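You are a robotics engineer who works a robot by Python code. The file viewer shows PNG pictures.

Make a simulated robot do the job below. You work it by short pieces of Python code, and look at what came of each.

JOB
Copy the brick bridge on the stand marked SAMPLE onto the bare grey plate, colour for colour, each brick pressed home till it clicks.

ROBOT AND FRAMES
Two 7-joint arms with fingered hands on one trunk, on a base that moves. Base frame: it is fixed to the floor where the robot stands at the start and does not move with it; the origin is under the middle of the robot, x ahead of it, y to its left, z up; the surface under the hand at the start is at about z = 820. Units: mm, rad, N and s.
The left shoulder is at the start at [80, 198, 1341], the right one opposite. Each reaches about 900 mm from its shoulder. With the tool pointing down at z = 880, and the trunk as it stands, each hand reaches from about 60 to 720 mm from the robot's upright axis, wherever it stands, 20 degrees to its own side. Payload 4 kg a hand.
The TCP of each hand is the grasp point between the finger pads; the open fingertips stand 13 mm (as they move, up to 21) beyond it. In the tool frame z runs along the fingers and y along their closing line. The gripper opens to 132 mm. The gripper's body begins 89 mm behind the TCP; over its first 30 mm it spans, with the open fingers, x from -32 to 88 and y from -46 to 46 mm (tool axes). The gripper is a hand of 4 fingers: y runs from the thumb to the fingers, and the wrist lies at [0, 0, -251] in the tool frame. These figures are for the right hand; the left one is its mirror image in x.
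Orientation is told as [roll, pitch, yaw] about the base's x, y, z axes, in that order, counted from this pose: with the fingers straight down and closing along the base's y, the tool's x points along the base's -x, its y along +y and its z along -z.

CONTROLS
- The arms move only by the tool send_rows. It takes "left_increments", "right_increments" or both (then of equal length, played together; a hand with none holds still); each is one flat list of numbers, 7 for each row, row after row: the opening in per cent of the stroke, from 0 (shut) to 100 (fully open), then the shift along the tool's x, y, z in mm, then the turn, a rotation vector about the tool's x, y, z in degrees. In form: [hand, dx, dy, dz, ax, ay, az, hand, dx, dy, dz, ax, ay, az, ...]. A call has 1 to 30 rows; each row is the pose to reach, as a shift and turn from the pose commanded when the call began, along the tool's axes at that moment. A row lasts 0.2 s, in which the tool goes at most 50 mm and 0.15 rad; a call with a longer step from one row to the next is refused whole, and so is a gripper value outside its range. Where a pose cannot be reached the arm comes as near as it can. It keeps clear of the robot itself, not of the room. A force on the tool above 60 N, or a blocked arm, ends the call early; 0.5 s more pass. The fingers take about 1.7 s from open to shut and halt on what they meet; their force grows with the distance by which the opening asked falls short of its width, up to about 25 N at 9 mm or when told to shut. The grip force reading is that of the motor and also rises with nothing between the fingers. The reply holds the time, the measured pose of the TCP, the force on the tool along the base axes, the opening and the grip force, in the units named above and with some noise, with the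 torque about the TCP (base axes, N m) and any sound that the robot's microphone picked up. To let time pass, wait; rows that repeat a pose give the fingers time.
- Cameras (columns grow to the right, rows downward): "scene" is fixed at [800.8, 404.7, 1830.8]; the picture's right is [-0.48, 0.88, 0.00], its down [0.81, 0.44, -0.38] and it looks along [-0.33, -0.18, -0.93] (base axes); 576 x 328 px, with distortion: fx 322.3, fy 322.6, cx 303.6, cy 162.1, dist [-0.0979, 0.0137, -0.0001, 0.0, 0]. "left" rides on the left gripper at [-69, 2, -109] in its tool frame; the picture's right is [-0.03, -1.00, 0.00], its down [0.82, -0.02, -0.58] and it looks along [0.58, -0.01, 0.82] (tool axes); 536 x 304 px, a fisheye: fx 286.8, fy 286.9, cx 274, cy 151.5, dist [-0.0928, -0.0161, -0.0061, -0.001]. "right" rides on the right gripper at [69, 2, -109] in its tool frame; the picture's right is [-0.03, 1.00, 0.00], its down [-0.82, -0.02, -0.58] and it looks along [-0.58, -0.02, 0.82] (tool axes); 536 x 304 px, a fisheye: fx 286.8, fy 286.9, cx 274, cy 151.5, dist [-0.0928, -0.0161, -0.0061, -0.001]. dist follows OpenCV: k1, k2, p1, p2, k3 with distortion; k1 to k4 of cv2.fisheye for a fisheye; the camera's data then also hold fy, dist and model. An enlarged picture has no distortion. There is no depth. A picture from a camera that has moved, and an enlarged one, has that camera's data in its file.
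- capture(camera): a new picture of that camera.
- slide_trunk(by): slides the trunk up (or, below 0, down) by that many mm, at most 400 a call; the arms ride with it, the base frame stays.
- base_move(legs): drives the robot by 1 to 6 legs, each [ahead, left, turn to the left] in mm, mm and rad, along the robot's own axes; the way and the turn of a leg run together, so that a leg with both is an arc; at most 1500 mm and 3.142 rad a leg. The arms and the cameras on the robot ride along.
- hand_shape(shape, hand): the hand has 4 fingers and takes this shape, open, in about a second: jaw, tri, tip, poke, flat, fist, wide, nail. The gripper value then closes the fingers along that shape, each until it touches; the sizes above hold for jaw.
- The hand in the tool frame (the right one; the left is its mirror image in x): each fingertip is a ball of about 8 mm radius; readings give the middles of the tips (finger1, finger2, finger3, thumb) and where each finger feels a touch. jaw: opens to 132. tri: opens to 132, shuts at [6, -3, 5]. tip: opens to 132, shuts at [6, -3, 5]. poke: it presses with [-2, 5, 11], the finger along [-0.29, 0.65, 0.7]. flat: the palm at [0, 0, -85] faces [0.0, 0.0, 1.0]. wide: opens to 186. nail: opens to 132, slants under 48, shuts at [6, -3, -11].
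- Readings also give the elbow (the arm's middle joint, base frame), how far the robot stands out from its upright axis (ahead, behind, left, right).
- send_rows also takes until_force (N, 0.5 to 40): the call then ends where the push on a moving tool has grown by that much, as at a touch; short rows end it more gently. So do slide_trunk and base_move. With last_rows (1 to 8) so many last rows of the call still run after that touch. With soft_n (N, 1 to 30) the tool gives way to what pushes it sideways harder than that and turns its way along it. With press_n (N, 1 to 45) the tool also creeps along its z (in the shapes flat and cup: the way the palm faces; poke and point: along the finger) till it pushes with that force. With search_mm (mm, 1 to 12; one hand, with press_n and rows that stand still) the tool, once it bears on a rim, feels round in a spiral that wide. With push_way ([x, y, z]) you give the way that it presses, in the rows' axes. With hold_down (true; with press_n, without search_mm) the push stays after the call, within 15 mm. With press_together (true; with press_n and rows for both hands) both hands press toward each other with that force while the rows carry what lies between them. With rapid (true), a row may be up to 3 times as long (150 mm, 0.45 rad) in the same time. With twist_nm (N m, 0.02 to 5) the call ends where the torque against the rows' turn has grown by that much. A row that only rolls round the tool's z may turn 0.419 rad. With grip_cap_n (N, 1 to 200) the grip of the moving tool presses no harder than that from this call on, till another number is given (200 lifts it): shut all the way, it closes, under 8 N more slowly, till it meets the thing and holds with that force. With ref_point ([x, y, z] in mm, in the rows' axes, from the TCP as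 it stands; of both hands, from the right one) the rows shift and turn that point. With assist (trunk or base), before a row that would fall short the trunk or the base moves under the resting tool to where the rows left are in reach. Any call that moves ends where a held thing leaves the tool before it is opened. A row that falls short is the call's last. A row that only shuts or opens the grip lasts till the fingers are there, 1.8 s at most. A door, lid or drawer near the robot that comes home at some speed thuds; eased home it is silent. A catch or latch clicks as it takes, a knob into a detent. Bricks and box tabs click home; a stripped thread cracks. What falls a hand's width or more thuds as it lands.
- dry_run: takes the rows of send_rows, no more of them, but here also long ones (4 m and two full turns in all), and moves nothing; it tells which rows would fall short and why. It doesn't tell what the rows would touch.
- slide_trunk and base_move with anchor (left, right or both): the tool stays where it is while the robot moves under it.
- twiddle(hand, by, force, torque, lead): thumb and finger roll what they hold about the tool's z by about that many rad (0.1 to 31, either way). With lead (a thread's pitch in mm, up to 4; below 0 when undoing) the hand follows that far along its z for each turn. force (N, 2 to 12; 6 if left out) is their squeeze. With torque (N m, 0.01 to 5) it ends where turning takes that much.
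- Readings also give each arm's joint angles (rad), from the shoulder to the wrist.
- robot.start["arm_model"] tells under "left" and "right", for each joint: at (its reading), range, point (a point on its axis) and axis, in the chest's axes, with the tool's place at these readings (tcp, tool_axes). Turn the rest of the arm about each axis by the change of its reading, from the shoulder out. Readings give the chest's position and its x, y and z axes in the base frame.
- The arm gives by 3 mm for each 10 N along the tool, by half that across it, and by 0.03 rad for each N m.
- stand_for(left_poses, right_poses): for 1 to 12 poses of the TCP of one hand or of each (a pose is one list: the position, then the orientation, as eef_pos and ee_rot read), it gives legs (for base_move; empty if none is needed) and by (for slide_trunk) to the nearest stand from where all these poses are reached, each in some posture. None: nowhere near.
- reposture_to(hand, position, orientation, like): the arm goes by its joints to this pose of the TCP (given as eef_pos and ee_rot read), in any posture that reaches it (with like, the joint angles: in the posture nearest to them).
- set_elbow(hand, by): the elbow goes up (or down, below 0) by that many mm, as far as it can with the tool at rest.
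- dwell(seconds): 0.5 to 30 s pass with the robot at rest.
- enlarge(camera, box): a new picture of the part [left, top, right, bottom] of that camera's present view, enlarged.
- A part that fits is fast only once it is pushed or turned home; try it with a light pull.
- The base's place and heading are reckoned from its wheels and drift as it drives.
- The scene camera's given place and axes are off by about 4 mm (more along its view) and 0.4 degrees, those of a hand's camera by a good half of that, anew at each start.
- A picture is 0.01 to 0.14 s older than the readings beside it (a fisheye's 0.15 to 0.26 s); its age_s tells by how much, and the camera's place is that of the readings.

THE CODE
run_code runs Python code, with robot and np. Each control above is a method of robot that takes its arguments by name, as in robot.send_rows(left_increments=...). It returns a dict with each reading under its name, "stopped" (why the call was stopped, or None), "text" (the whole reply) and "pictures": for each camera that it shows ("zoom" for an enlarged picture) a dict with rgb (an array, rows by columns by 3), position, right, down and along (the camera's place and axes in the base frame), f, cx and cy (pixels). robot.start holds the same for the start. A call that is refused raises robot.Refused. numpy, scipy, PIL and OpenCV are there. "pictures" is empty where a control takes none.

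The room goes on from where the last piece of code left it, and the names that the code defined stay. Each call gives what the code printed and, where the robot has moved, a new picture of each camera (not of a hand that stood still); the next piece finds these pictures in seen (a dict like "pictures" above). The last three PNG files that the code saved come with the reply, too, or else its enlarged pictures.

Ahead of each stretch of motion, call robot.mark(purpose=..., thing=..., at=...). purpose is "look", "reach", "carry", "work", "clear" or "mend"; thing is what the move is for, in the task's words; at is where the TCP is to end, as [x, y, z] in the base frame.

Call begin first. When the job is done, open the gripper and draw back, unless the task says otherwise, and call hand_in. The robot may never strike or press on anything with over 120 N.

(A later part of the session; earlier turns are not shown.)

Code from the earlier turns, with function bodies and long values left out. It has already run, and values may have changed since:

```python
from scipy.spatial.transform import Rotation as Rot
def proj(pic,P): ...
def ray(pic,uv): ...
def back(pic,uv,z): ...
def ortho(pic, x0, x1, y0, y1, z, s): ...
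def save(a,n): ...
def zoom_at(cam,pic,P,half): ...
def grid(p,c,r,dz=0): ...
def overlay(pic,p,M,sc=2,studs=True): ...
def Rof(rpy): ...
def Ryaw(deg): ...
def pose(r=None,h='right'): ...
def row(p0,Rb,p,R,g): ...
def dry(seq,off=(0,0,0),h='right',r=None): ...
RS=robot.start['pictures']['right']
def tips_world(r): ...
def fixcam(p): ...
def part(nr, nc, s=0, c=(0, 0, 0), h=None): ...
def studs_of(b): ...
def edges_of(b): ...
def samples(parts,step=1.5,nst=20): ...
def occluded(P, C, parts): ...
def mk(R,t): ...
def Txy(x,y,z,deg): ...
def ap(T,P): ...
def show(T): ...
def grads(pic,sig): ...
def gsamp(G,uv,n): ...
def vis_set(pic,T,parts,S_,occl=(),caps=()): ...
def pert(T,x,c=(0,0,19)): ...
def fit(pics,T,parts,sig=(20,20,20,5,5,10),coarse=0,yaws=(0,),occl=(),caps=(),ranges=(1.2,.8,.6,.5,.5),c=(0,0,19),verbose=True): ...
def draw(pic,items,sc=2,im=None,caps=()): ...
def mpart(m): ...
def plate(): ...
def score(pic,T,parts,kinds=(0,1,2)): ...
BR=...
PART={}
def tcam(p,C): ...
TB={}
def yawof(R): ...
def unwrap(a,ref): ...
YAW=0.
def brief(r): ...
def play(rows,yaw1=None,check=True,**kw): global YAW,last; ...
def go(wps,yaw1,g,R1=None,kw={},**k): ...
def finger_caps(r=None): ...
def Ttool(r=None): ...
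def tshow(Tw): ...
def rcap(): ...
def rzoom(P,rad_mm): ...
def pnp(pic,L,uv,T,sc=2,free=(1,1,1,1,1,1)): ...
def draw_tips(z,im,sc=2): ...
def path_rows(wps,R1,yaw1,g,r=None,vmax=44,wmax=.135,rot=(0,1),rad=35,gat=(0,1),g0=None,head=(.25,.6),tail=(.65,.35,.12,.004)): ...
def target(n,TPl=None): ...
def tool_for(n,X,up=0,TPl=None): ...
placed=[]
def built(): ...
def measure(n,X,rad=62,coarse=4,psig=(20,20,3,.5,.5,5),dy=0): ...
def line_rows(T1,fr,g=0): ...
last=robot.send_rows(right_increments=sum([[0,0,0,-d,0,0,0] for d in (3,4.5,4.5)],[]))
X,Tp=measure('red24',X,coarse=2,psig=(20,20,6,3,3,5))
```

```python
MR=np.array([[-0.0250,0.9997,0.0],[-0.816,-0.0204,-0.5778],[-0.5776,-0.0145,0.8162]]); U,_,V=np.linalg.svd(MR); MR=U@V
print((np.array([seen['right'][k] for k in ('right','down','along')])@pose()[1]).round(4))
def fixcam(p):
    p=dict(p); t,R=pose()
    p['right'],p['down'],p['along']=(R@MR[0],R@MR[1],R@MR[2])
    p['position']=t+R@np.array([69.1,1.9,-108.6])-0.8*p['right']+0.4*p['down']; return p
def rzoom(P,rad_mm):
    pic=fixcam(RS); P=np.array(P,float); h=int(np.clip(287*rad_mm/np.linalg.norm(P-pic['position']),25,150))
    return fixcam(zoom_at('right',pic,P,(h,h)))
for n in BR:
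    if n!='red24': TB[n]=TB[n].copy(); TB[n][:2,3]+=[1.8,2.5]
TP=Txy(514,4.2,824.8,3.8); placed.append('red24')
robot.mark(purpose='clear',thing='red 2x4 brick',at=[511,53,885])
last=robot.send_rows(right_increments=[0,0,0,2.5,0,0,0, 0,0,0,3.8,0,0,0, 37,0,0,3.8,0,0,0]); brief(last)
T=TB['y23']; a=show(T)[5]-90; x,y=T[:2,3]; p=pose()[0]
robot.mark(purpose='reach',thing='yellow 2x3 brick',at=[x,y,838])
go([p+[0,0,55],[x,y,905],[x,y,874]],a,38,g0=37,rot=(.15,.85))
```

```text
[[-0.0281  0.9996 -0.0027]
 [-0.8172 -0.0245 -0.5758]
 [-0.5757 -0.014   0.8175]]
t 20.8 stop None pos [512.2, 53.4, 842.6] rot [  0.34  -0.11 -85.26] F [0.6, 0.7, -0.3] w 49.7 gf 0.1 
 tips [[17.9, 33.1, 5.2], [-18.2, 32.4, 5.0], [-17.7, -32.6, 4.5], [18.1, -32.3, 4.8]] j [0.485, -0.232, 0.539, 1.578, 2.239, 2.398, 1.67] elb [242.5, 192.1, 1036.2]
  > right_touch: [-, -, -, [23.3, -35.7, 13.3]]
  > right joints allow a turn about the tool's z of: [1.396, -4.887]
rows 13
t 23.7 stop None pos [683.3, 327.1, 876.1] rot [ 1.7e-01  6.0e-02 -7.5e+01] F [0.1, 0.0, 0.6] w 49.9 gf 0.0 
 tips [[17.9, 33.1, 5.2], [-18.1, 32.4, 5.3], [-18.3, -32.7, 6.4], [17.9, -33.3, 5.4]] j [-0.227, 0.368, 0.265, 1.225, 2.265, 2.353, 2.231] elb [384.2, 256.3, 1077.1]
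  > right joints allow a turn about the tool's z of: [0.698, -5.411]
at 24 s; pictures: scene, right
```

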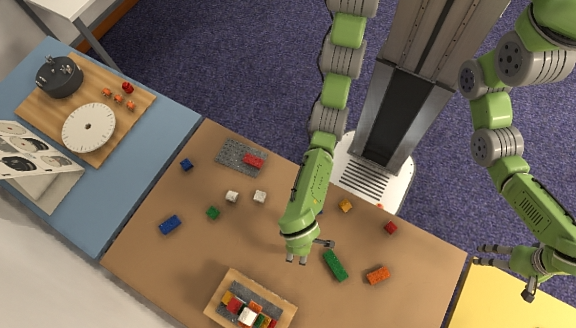

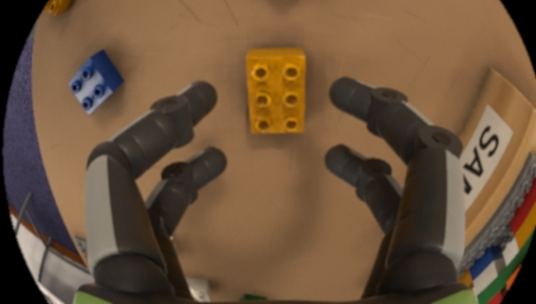

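```python
ZT0=819.0
def locate(n,coarse=5,T0=None):
    T0=TB[n] if T0 is None else T0; b=PART[n][0]; caps=finger_caps()
    z=rzoom(ap(T0,[0,0,15]),max(b['nr'],b['nc'])*8+16)
    T=fit([z],Txy(*T0[:2,3],ZT0,show(T0)[5]),PART[n],coarse=coarse,yaws=(-2,0,2),sig=(20,20,4,.4,.4,10),caps=caps,ranges=(2,1.5,1.2,.8,.6,.5,.5))
    print('moved by',(T[:3,3]-T0[:3,3]).round(1),'in tool',tshow(T))
    save(draw(z,[(T,PART[n])],sc=1.3,caps=caps),'a.png'); return T
Tb=locate('y23')
```

```text
fit [683.77, 329.65, 819.3, 0.03, 0.07, 15.2] n 372 med 0.071
moved by [ 1.4  1.3 -0.7] in tool ([2.28, 0.94, 56.8], 'up', [0.0, 0.004, -1.0], 'u', [0.003, 1.0, 0.004])
at 24 s; pictures: a.png
```

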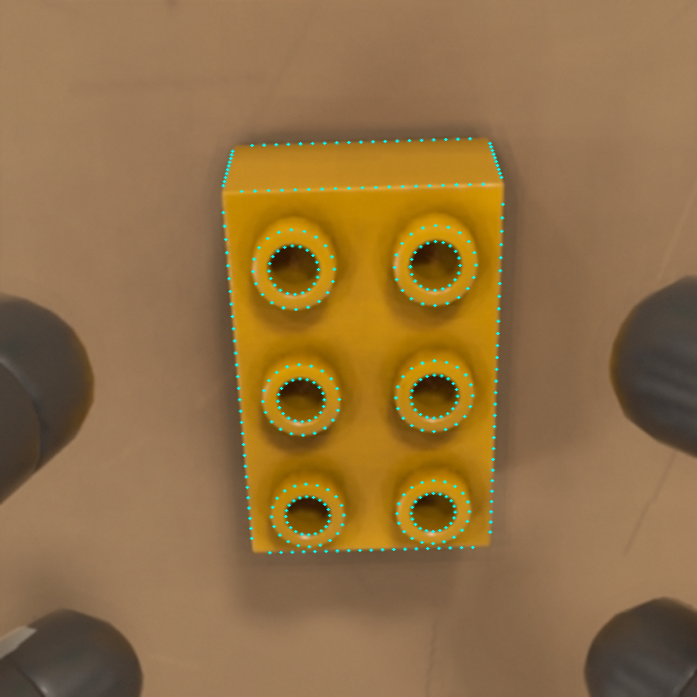

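```python
def grasp(Tb,dpsi,zt,g,off=(0,0),**kw):
    # off: where the brick's middle is to lie in tool x,y; zt: tool z of the brick's bottom
    a=unwrap(show(Tb)[5]+dpsi,YAW); R=Ryaw(a); q=Tb[:3,3]-R@np.array([off[0],off[1],zt])
    rows=line_rows(mk(R,q),[(.45,.15),(.9,.48),(1,.78),(1,.95),(1,1)],g); rows.append((q,R,0))
    play(rows,a,**kw); return np.linalg.inv(Ttool())@Tb
def inhand(n,X,coarse=2.1):
    caps=finger_caps(); Tb=Ttool()@X; b=PART[n][0]; z=rzoom(ap(Tb,[0,0,15]),max(b['nr'],b['nc'])*8+14)
    Tb=fit([z],Tb,PART[n],coarse=coarse,yaws=(-2,0,2),sig=(5,5,3,5,5,5),caps=caps,ranges=(2,1.5,1.2,.8,.6,.5,.5)); print('in hand',tshow(Tb))
    save(draw(z,[(Tb,PART[n])],sc=1.3,caps=caps),'h.png'); return np.linalg.inv(Ttool())@Tb
X=grasp(Tb,-90,19,38); X=inhand('y23',X)
```

```text
t 26.4 stop None pos [683.6, 330.5, 837.4] rot [  0.17   0.11 -75.  ] F [-0.7, -1.0, 0.0] w 28.5 gf 25.3 
 tips [[18.1, 20.5, 5.2], [-18.4, 21.6, 3.6], [-17.6, -19.5, 4.1], [18.2, -19.8, 5.2]] j [-0.232, 0.405, 0.169, 1.175, 2.384, 2.171, 2.354] elb [380.4, 258.0, 1071.6]
  > right_touch: [[18.0, 16.4, 5.1], [-18.0, 16.5, 4.5], [-18.9, -15.3, 3.9], [17.6, -14.7, 4.3]]
  > right joints allow a turn about the tool's z of: [0.524, -5.411]
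fit [683.77, 329.65, 819.3, 0.03, 0.07, 15.2] n 328 med 0.125
in hand ([-0.9, -0.11, 18.1], 'up', [0.001, 0.004, -1.0], 'u', [0.003, 1.0, 0.004])
at 26 s; pictures: scene, right, h.png
```

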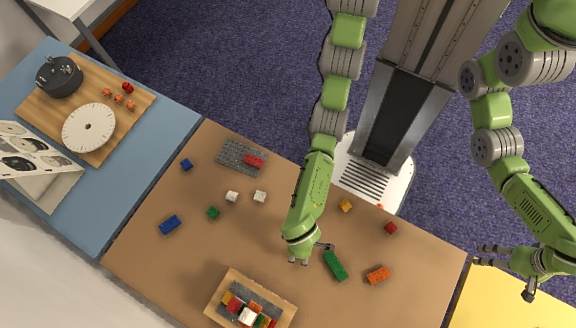

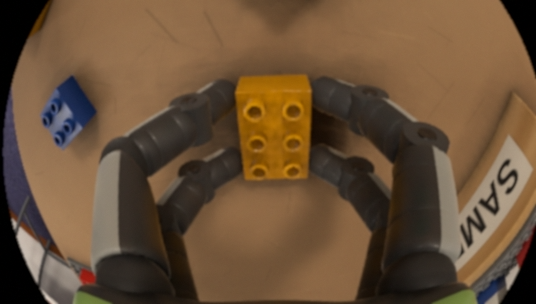

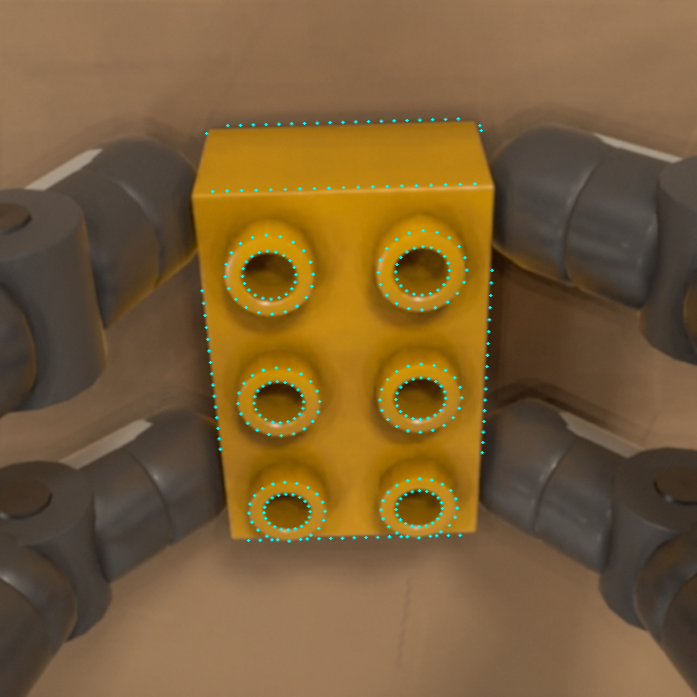

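```python
import scipy.optimize as so
def least_squares(f,x,**k): return so.least_squares(f,np.round(np.array(x,float),4),**k)
def carry(n,X,yaw_hint,thing,up=13,zc=None,via=(),shift=(0,0)):
    Tt=tool_for(n,X,up); p=pose()[0]; q=Tt[:3,3]+TP[:3,:2]@np.array(shift,float); a=unwrap(yawof(Tt[:3,:3]),yaw_hint)
    zc=zc or max(q[2]+22,p[2]+52)
    robot.mark(purpose='carry',thing=thing,at=(q-[0,0,up]).tolist())
    return go([[p[0],p[1],min(zc,p[2]+60)],*via,[q[0],q[1],zc],q],a,0,R1=Tt[:3,:3],rot=(.08,.86),rad=35,vmax=40)
X=inhand('y23',X)
carry('y23',X,-86,'yellow 2x3 brick')
X,Tp=measure('y23',X)
```

```text
fit [683.81, 328.98, 818.32, 0.17, 0.21, 15.31] n 322 med 0.063
in hand ([-1.56, -0.25, 19.08], 'up', [-0.001, 0.007, -1.0], 'u', [0.005, 1.0, 0.007])
rows 14
t 30.1 stop None pos [509.5, 46.2, 880.1] rot [  0.34  -0.4  -86.17] F [0.3, -0.4, 0.4] w 28.2 gf 25.1 
 tips [[18.5, 21.2, 4.1], [-18.4, 21.6, 3.6], [-17.6, -19.5, 4.1], [17.8, -19.4, 4.5]] j [0.503, -0.241, 0.614, 1.602, 2.093, 2.58, 1.527] elb [248.4, 190.5, 1044.2]
  > right_touch: [[17.6, 15.8, 4.0], [-18.5, 15.6, 4.2], [-18.3, -14.4, 4.0], [18.2, -14.4, 4.7]]
  > right joints allow a turn about the tool's z of: [1.571, -4.887]
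fit [509.86, 44.22, 862.16, -0.84, -0.13, 3.93] n 325 med 0.073
fit [514.54, 6.17, 826.23, 0.14, 0.21, 4.31] n 2951 med 0.083
in hand ([-1.88, 0.11, 17.96], 'up', [0.008, 0.004, -1.0], 'u', [0.002, 1.0, 0.004])
brick in target frame [-1.93, -1.62, 16.62, -0.98, -0.33, -0.38]
at 30 s; pictures: scene, right, h.png, a.png
```

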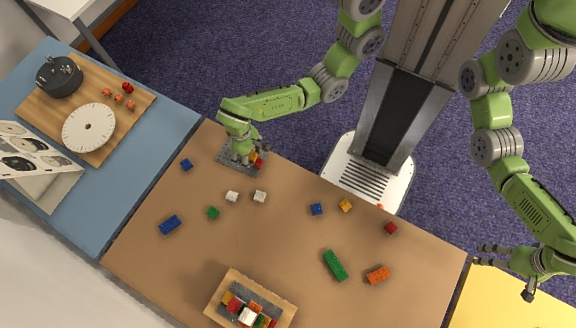

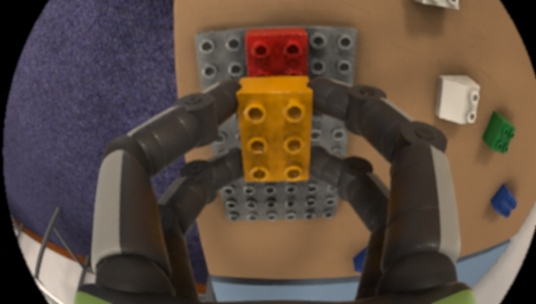

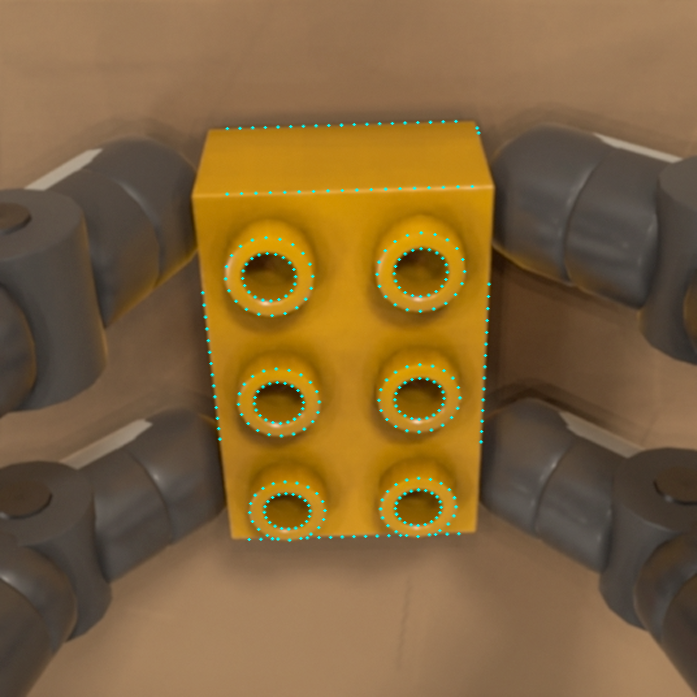

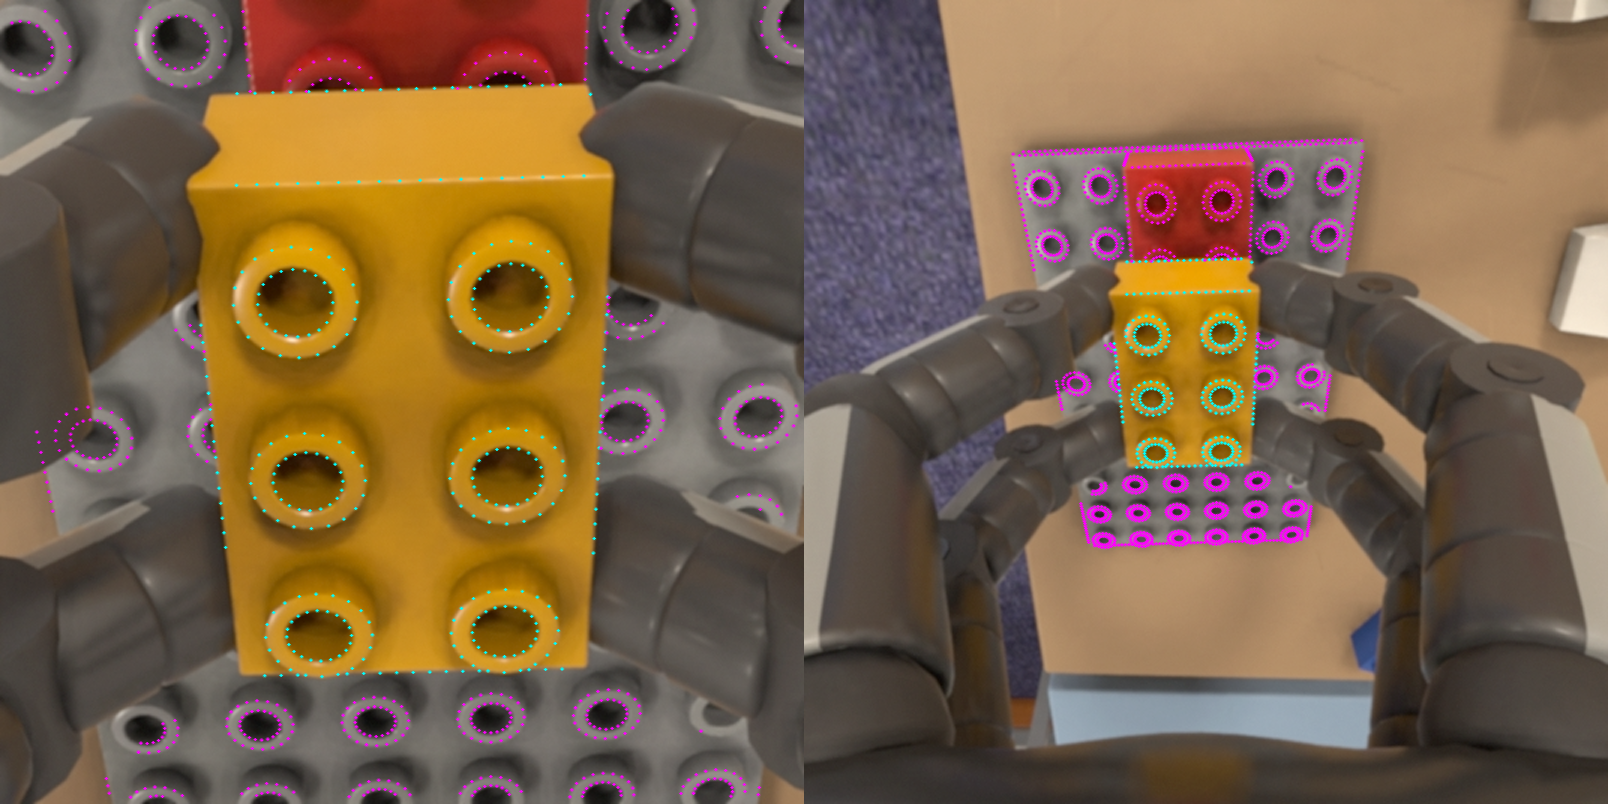

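```python
BIAS=mk(Rot.from_euler('x',-.35,degrees=True).as_matrix(),[0.03,-.45,0])
def rel(n,X,Tp): return np.array(show(np.linalg.inv(target(n,Tp))@Ttool()@X))
def touch(n,X,Tp,thing,bias=None,depth=0.5):
    global TP
    TP=Txy(*Tp[:2,3],824.8,show(Tp)[5])
    Tt=target(n,Tp)@(BIAS if bias is None else bias)@np.linalg.inv(X)
    # keep the descent upright rather than along the fitted plate's tilt
    h=pose()[0][2]-Tt[2,3]; robot.mark(purpose='work',thing=thing,at=Tt[:3,3].tolist()); Tt[2,3]-=depth; h+=depth
    zs_=[h-.25*(h-6),h-.65*(h-6),6.0,4.2,2.6,1.2,0,0]
    return play(line_rows(Tt,[(fl,1-z/h) for fl,z in zip([.6,.95,1,1,1,1,1,1],zs_)]),until_force=4)
def press(N=22,k=6,**kw):
    global last
    last=robot.send_rows(right_increments=[0,0,0,0,0,0,0]*k,press_n=N,**kw); brief(last); return 'click' in last['text']
touch('y23',X,Tp,'yellow 2x3 brick'); X,Tp=measure('y23',X,coarse=2.1); e=rel('y23',X,Tp)
if abs(e[0])<.7 and abs(e[1]+.5)<.7 and e[2]<3.8:
    press(); X,Tp=measure('y23',X,coarse=2.1)
```

```text
t 31.8 stop stopped in row 6 (right hand): the force on the tool changed by as much as was asked; the commanded pose now lies on the row's line, as far along as the tool got pos [513.7, 46.9, 866.7] rot [  0.     0.17 -86.17] F [0.3, 0.3, 1.7] w 28.4 gf 25.1 
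 tips [[18.5, 21.2, 4.1], [-18.4, 21.6, 3.6], [-17.6, -19.5, 4.1], [17.8, -19.4, 4.5]] j [0.501, -0.208, 0.559, 1.592, 2.14, 2.525, 1.573] elb [249.4, 187.7, 1042.5]
  > right_touch: [[18.3, 16.2, 3.7], [-18.0, 15.2, 3.8], [-18.6, -15.3, 4.1], [18.4, -14.6, 3.7]]
  > right joints allow a turn about the tool's z of: [1.571, -4.887]
  > stopped in row 6 (right hand): the force on the tool changed by as much as was asked; the commanded pose now lies on the row's line, as far along as the tool got
fit [513.87, 45.21, 848.85, 0.03, 0.48, 3.85] n 324 med 0.074
fit [515.44, 5.43, 825.44, 0.21, 0.23, 4.34] n 3135 med 0.082
in hand ([-1.76, 0.06, 17.84], 'up', [0.003, 0.008, -1.0], 'u', [0.0, 1.0, 0.008])
brick in target frame [1.35, -0.14, 4.08, -0.18, 0.25, -0.49]
at 32 s; pictures: scene, right, a.png
```

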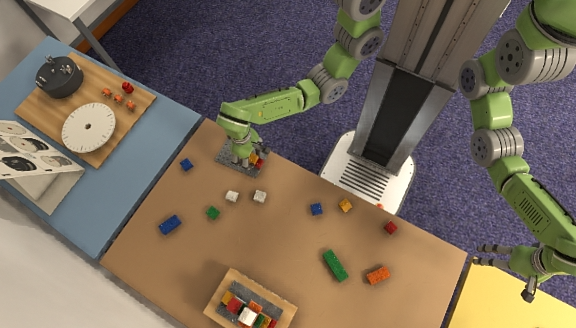

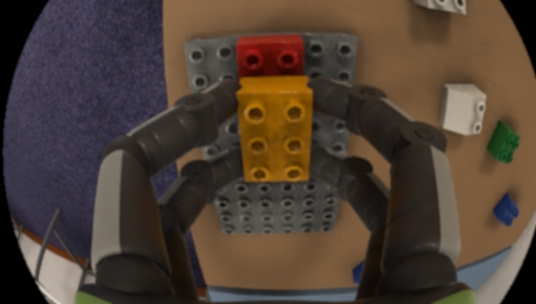

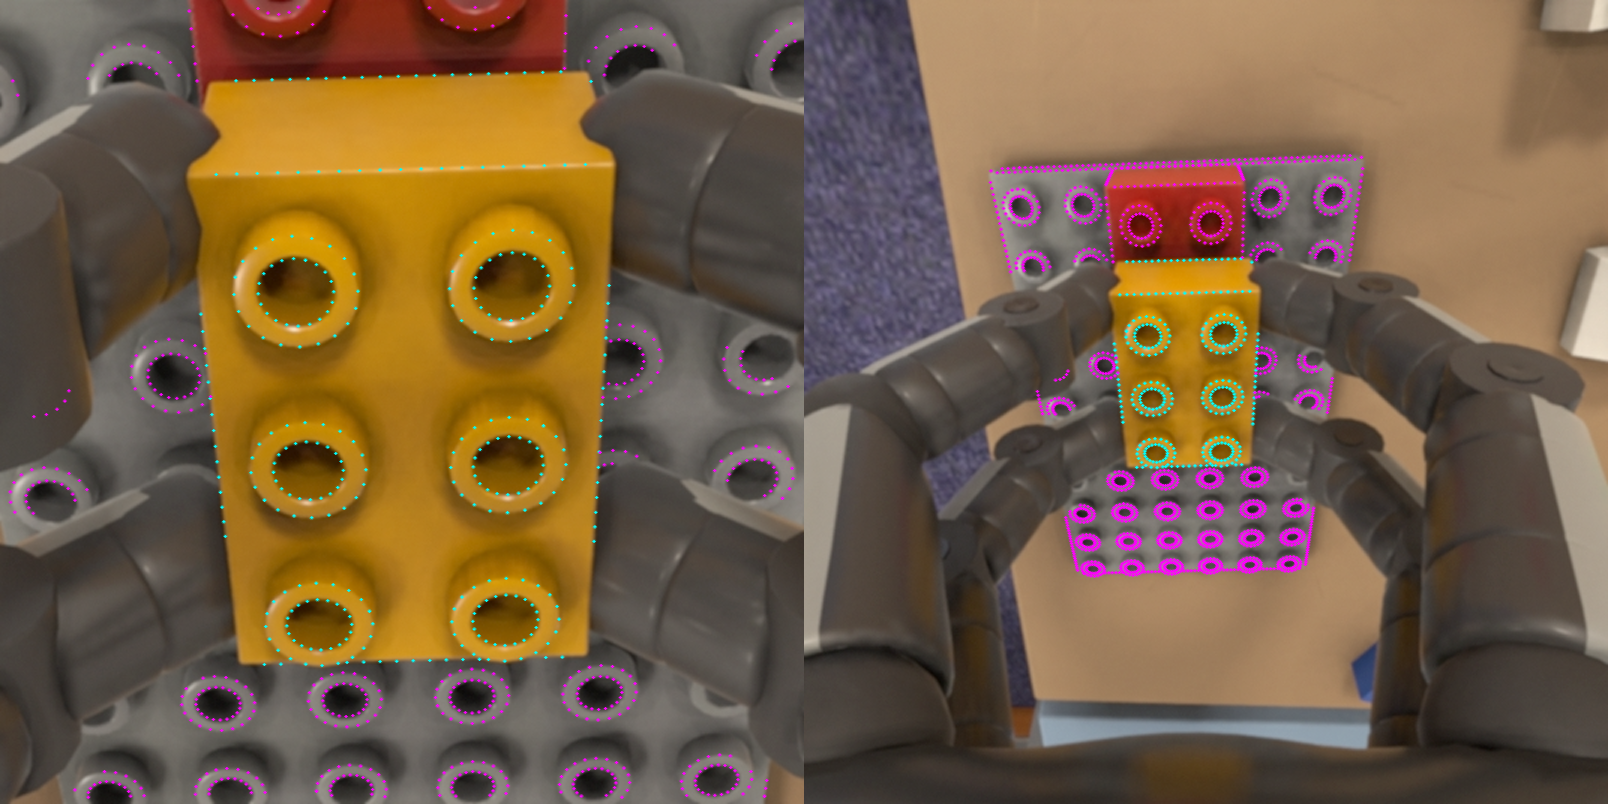

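```python
def nudge(n,X,Tp,bias=None,gain=1.0,lift=.5):
    p0,Rb=pose(); Tt=target(n,Tp)@(BIAS if bias is None else bias)@np.linalg.inv(X); d=(Tt[:3,3]-p0)*[gain,gain,1]; print('nudge',d.round(2))
    rows=[(p0+[d[0],d[1],dz],Tt[:3,:3],0) for dz in (lift,lift-.3,-1,-2.2,-3.4,-4.5,-4.5)]
    return play(rows,until_force=4,check=False)
nudge('y23',X,Tp); X,Tp=measure('y23',X,coarse=2.1); e=rel('y23',X,Tp)
if abs(e[0])<.7 and abs(e[1]+.5)<.7 and e[2]<3.8:
    press(); X,Tp=measure('y23',X,coarse=2.1)
```

```text
nudge [-1.41 -0.35 -4.08]
t 33.2 stop stopped in row 5 (right hand): the force on the tool changed by as much as was asked; the commanded pose now lies on the row's line, as far along as the tool got pos [512.8, 45.9, 864.9] rot [  0.29   0.29 -85.37] F [-0.6, -0.7, -0.1] w 28.4 gf 24.9 
 tips [[18.5, 21.2, 4.1], [-18.4, 21.6, 3.6], [-17.6, -19.5, 4.1], [17.8, -19.4, 4.5]] j [0.504, -0.211, 0.553, 1.597, 2.152, 2.519, 1.564] elb [249.4, 189.3, 1041.5]
  > right_touch: [[18.3, 16.6, 4.3], [-17.8, 16.4, 4.5], [-17.4, -15.6, 4.6], [18.1, -15.2, 4.0]]
  > right joints allow a turn about the tool's z of: [1.571, -4.887]
  > stopped in row 5 (right hand): the force on the tool changed by as much as was asked; the commanded pose now lies on the row's line, as far along as the tool got
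fit [513.03, 44.16, 847.07, -0.21, 0.05, 4.63] n 326 med 0.052
fit [516.05, 4.53, 824.58, 0.16, 0.29, 4.59] n 3112 med 0.083
in hand ([-1.84, 0.0, 17.82], 'up', [0.009, 0.006, -1.0], 'u', [-0.0, 1.0, 0.006])
brick in target frame [0.05, -0.2, 3.18, -0.36, -0.24, 0.04]
t 34.6 stop None pos [512.7, 47.0, 861.5] rot [ 6.900e-01  6.000e-02 -8.543e+01] F [-3.7, -0.6, 20.6] w 28.9 gf 25.1 
 tips [[18.5, 21.2, 4.1], [-18.4, 21.6, 3.6], [-17.6, -19.5, 4.1], [19.0, -19.6, 4.5]] j [0.504, -0.197, 0.524, 1.6, 2.182, 2.478, 1.593] elb [251.3, 189.2, 1038.8]
  > right_mean force: [-1.82, -0.64, 14.71]
  > right_touch: [[18.4, 15.5, 3.1], [-18.3, 15.8, 4.8], [-18.5, -15.3, 4.3], [19.5, -15.0, 4.1]]
  > right joints allow a turn about the tool's z of: [1.396, -4.887]
  > heard: click
fit [512.94, 45.24, 844.48, 0.14, 0.09, 4.6] n 326 med 0.052
fit [515.86, 5.71, 825.38, 0.16, 0.26, 4.51] n 3039 med 0.084
in hand ([-1.79, -0.1, 17.02], 'up', [-0.001, 0.014, -1.0], 'u', [0.0, 1.0, 0.014])
brick in target frame [0.11, -0.31, -0.21, -0.02, -0.17, 0.09]
at 35 s; pictures: scene, right, a.png
```

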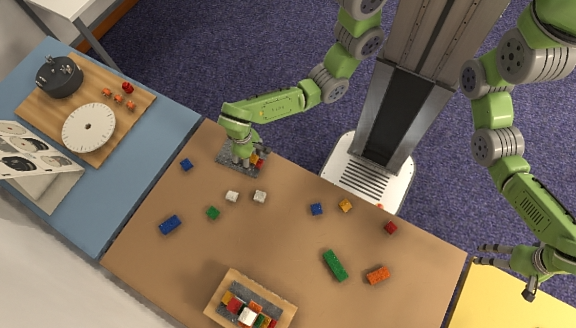

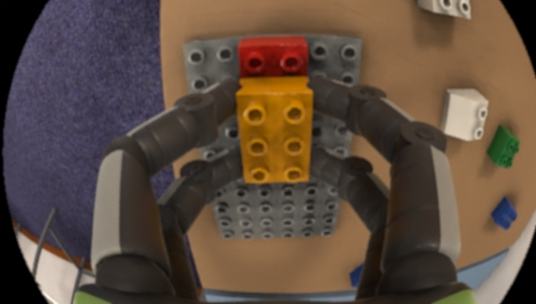

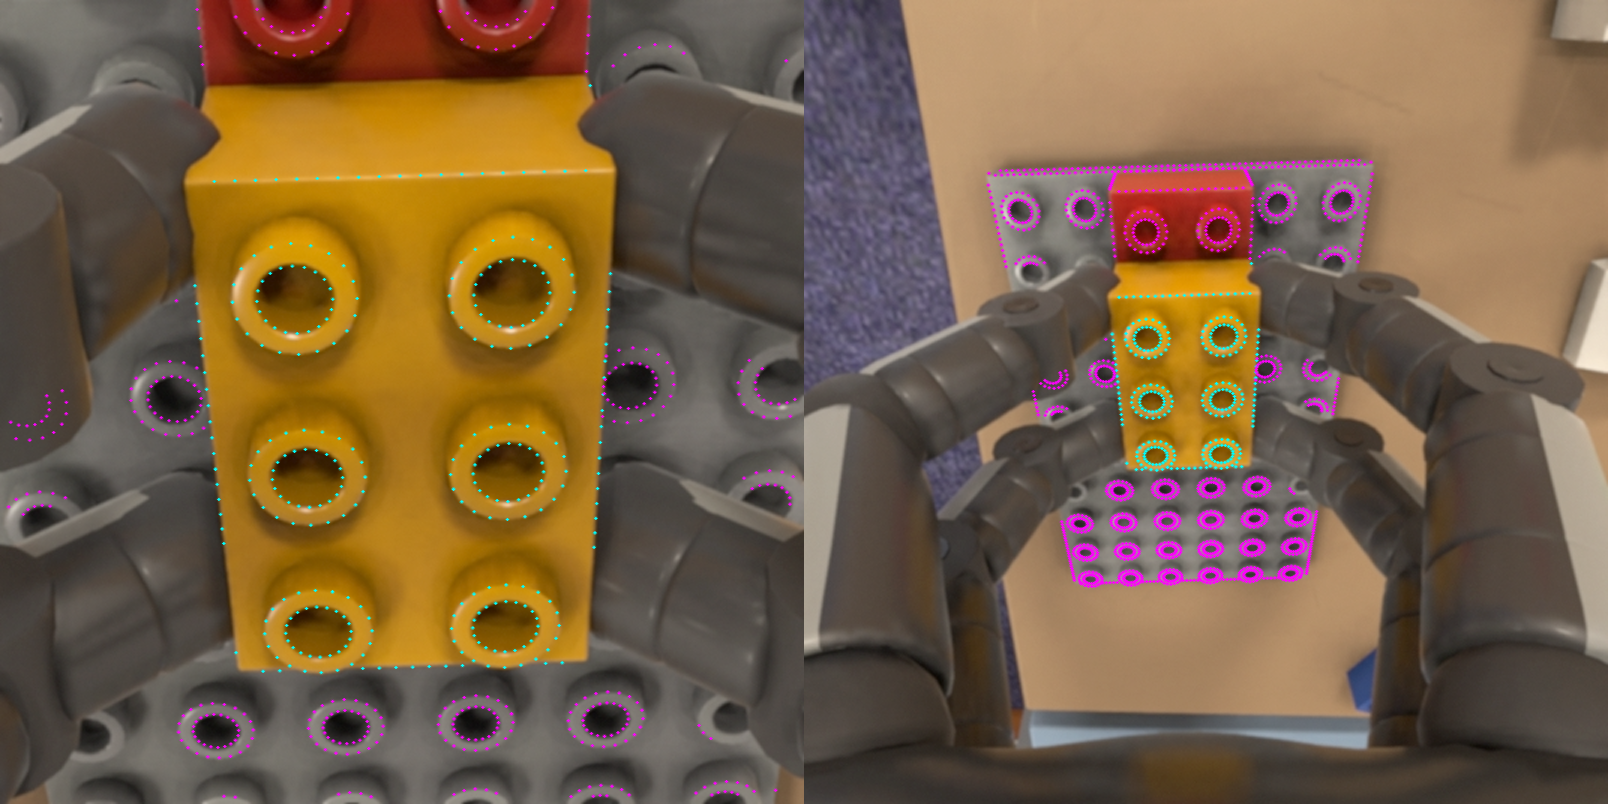

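```python
def release(n,thing,g=37,up=None):
    global last,TP
    up=up or 0.39*last['right_contact_force'][2]
    TP=Txy(*Tp[:2,3],824.8,show(Tp)[5]); placed.append(n)
    robot.mark(purpose='clear',thing=thing,at=(pose()[0]+[0,0,45]).tolist())
    last=robot.send_rows(right_increments=[0,0,0,-.55*up,0,0,0, 0,0,0,-up,0,0,0, g,0,0,-up,0,0,0]); brief(last)
BIAS=mk(Rot.from_euler('x',-.2,degrees=True).as_matrix(),[0.06,-.4,0])
release('y23','yellow 2x3 brick')
TB['blue22b']=Txy(*TB['blue22b'][:3,3],show(TB['blue22b'])[5]+90)
T=TB['blue22b']; a=show(T)[5]-90; x,y=T[:2,3]; p=pose()[0]
robot.mark(purpose='reach',thing='blue 2x2 brick',at=[x,y,839])
go([p+[0,0,52],[x,y,905]],a,60,g0=37,rot=(.15,.95),gat=(.2,1))
last=robot.hand_shape(shape='tip',hand='right'); brief(last)
```

```text
t 36.2 stop None pos [511.6, 46.6, 858.1] rot [  0.34   0.34 -85.37] F [-0.1, 0.6, -1.3] w 48.4 gf 0.0 
 tips [[16.9, 32.0, 4.8], [-18.4, 32.2, 5.5], [-17.3, -31.6, 5.1], [19.4, -32.5, 4.9]] j [0.504, -0.204, 0.527, 1.602, 2.178, 2.485, 1.588] elb [245.4, 189.3, 1040.1]
  > right joints allow a turn about the tool's z of: [1.396, -4.887]
rows 12
t 39.5 stop None pos [558.4, 315.6, 906.1] rot [ -0.34   0.   -48.36] F [0.4, 0.1, -0.4] w 77.9 gf 0.1 
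 tips [[18.2, 47.3, 5.4], [-17.7, 46.1, 4.8], [-17.9, -46.3, 5.1], [17.9, -47.2, 4.8]] j [-0.272, -0.185, 0.675, 1.539, 1.941, 2.756, 1.491] elb [277.0, 236.9, 1055.6]
  > right joints allow a turn about the tool's z of: [1.571, -4.887]
t 40.4 stop None pos [558.4, 315.6, 906.1] rot [ -0.34   0.   -48.36] F [0.0, 0.0, -0.3] w 129.1 gf 0.0 
 tips [[17.3, 73.8, 5.0], [-18.5, 74.8, 4.9], [-17.9, -74.4, 5.5], [19.7, -72.9, 6.8]] j [-0.272, -0.185, 0.675, 1.539, 1.941, 2.756, 1.491] elb [277.0, 236.9, 1055.6]
at 40 s; pictures: scene, right
```

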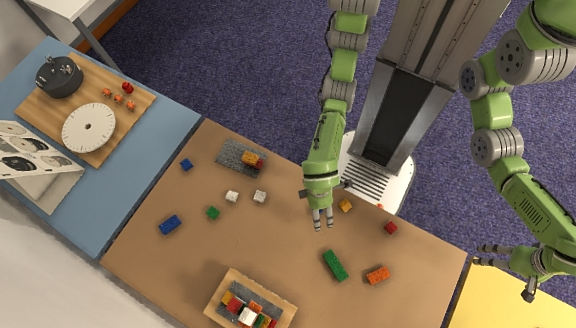

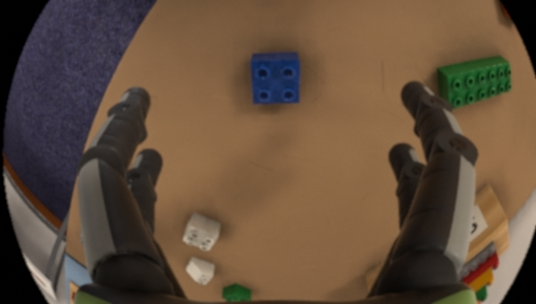

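```python
Tb=locate('blue22b'); TB['blue22b']=Tb
a=show(Tb)[5]-90; q=Tb[:3,3]-Ryaw(a)@np.array([6,0,48])
go([q],a,38,g0=100,gat=(0,.5),vmax=8)
```

```text
fit [558.84, 315.33, 819.28, 0.09, 0.08, 42.14] n 273 med 0.073
moved by [ 2.3  0.9 -0.7] in tool ([-0.49, 0.67, 86.82], 'up', [-0.002, -0.005, -1.0], 'u', [0.009, 1.0, -0.005])
rows 9
t 42.6 stop None pos [562.0, 309.3, 868.2] rot [  0.     0.06 -47.9 ] F [0.3, 0.5, 0.0] w 50.6 gf 0.1 
 tips [[18.4, 31.4, 5.5], [-17.6, 32.5, 5.4], [-18.6, -32.1, 5.0], [18.7, -34.3, 4.7]] j [-0.251, -0.105, 0.464, 1.592, 2.122, 2.545, 1.641] elb [273.4, 234.2, 1039.4]
  > right joints allow a turn about the tool's z of: [1.396, -4.887]
at 43 s; pictures: scene, right, a.png
```

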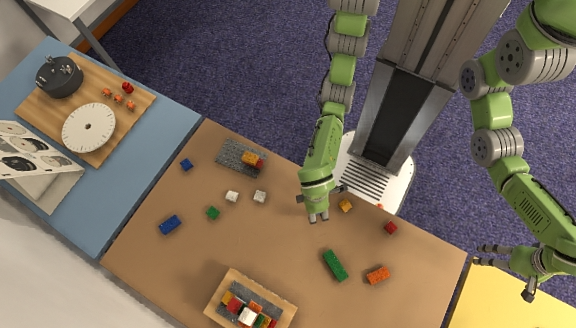

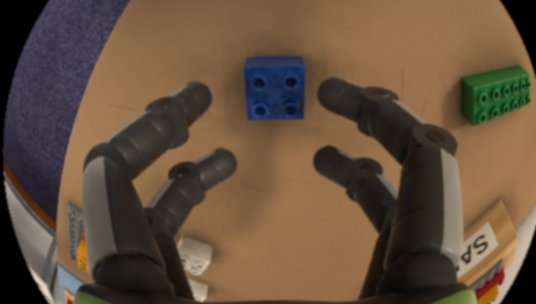

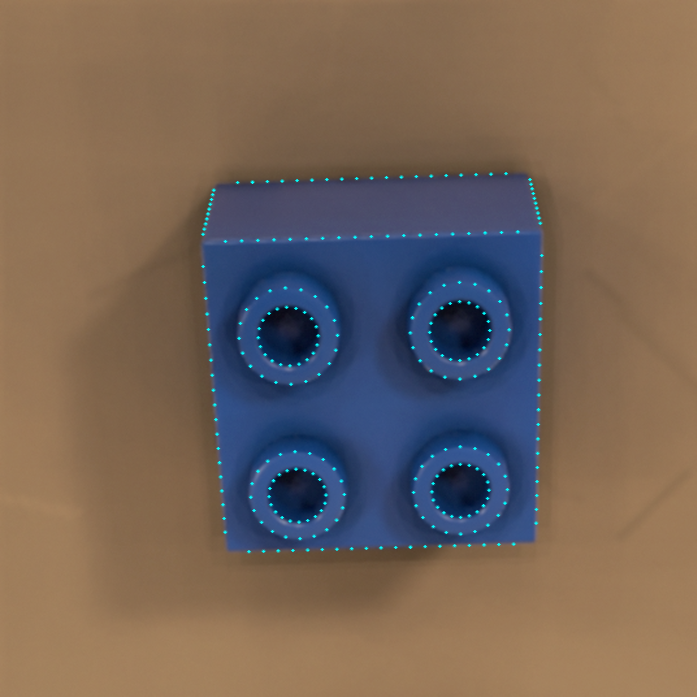

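```python
Tb=locate('blue22b',coarse=2.1)
X=grasp(Tb,-90,20,38,off=(18,-.5)); X=inhand('blue22b',X)
```

```text
fit [557.08, 315.04, 818.87, 0.2, 0.09, 42.06] n 267 med 0.075
moved by [-1.8 -0.3 -0.4] in tool ([7.51, 0.2, 49.34], 'up', [-0.002, 0.002, -1.0], 'u', [-0.001, 1.0, 0.002])
t 45.3 stop None pos [569.0, 304.0, 837.0] rot [  0.     0.06 -47.9 ] F [-0.2, 0.1, 0.0] w 25.8 gf 0.2 
 tips [[18.1, 22.4, 6.1], [-17.9, 14.4, 4.2], [-17.8, -13.1, 5.3], [19.4, -25.1, 5.1]] j [-0.232, -0.054, 0.358, 1.567, 2.244, 2.382, 1.742] elb [272.2, 233.0, 1034.4]
  > right joints allow a turn about the tool's z of: [1.222, -4.887]
fit [556.62, 315.24, 818.13, 0.18, 0.09, 42.24] n 274 med 0.052
in hand ([16.62, -1.65, 18.88], 'up', [-0.002, 0.002, -1.0], 'u', [0.002, 1.0, 0.002])
at 45 s; pictures: scene, right, a.png, h.png
```

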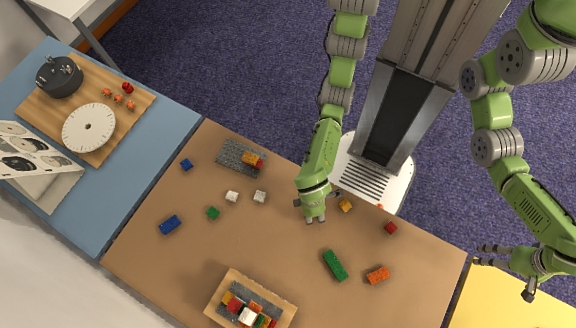

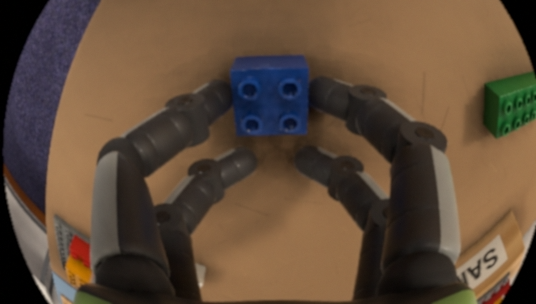

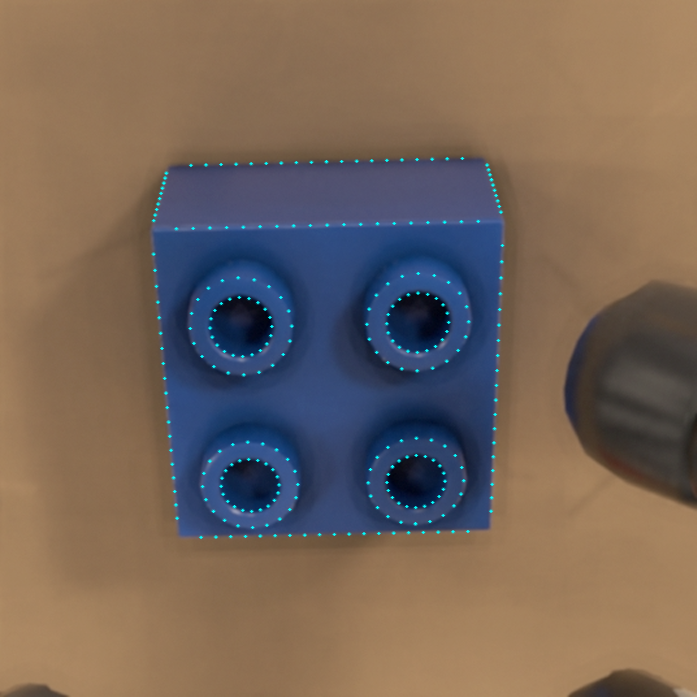

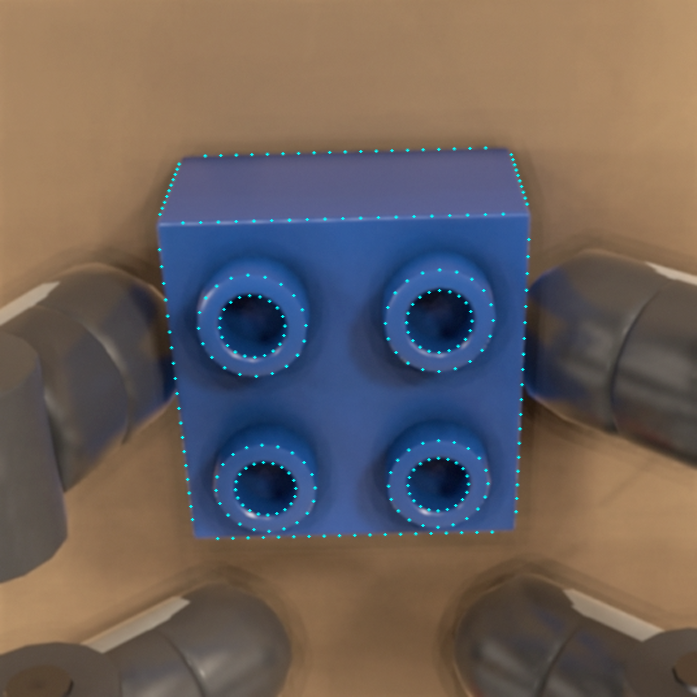

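```python
last=robot.send_rows(right_increments=[0,0,0,0,0,0,0]*2); brief(last); X=inhand('blue22b',X)
```

```text
t 46.2 stop None pos [569.0, 303.9, 837.0] rot [  0.     0.06 -47.9 ] F [0.8, -0.8, 0.4] w 19.8 gf 25.2 
 tips [[17.9, 18.8, 4.7], [-18.5, 6.5, 5.3], [-17.3, -4.5, 4.7], [18.8, -24.2, 5.3]] j [-0.232, -0.054, 0.358, 1.567, 2.244, 2.382, 1.742] elb [272.2, 233.0, 1034.4]
  > right_mean force: [-0.1, -0.16, 0.07]
  > right_touch: [[18.0, 14.8, 4.6], -, -, [18.3, -17.4, 4.4]]
  > right joints allow a turn about the tool's z of: [1.222, -4.887]
fit [556.06, 314.69, 818.7, 0.53, -0.34, 42.25] n 262 med 0.071
in hand ([16.67, -2.37, 18.32], 'up', [-0.008, -0.006, -1.0], 'u', [0.003, 1.0, -0.006])
at 46 s; pictures: scene, right, h.png
```

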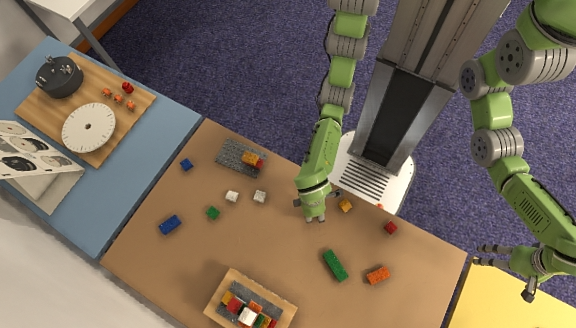

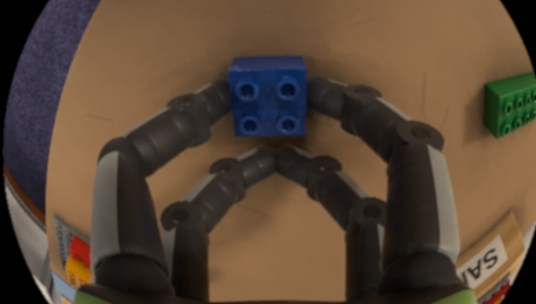

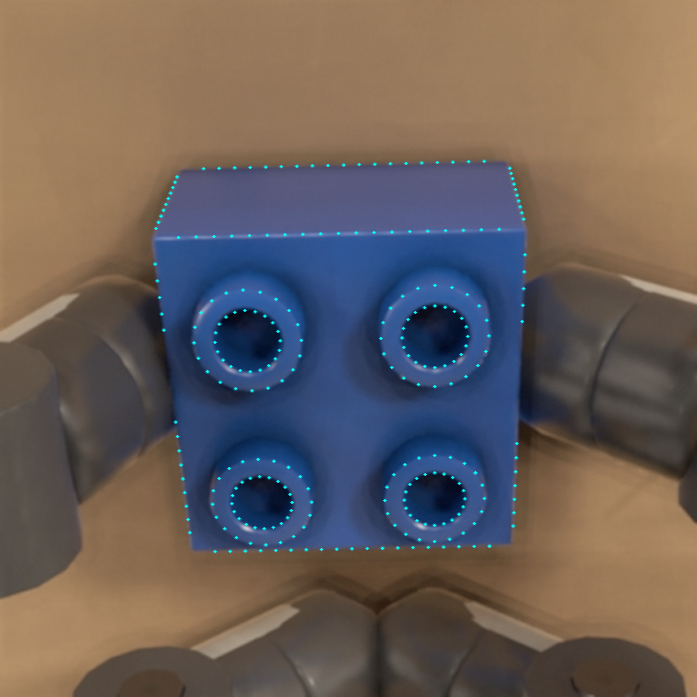

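```python
carry('blue22b',X,-86,'blue 2x2 brick',zc=918)
X,Tp=measure('blue22b',X)
```

```text
rows 16
t 50.6 stop None pos [521.9, -43.7, 857.0] rot [ -0.23  -0.34 -85.77] F [-0.3, -0.2, -0.8] w 19.8 gf 24.6 
 tips [[17.9, 18.8, 4.7], [-17.7, 5.0, 3.6], [-17.8, -5.1, 3.8], [19.0, -21.9, 4.3]] j [0.679, 0.045, 0.377, 1.477, 2.204, 2.431, 1.456] elb [285.5, 146.7, 1042.5]
  > right_touch: [[17.8, 14.1, 3.9], -, -, [19.3, -16.9, 3.8]]
  > right joints allow a turn about the tool's z of: [1.571, -4.712]
fit [518.67, -27.44, 839.36, 0.19, 0.53, 4.29] n 255 med 0.076
fit [517.01, 5.28, 826.03, 0.22, 0.34, 4.46] n 2029 med 0.052
in hand ([16.56, -1.95, 17.55], 'up', [-0.009, 0.005, -1.0], 'u', [0.001, 1.0, 0.005])
brick in target frame [-0.96, -0.69, 13.45, -0.03, 0.19, -0.17]
at 51 s; pictures: scene, right, a.png
```

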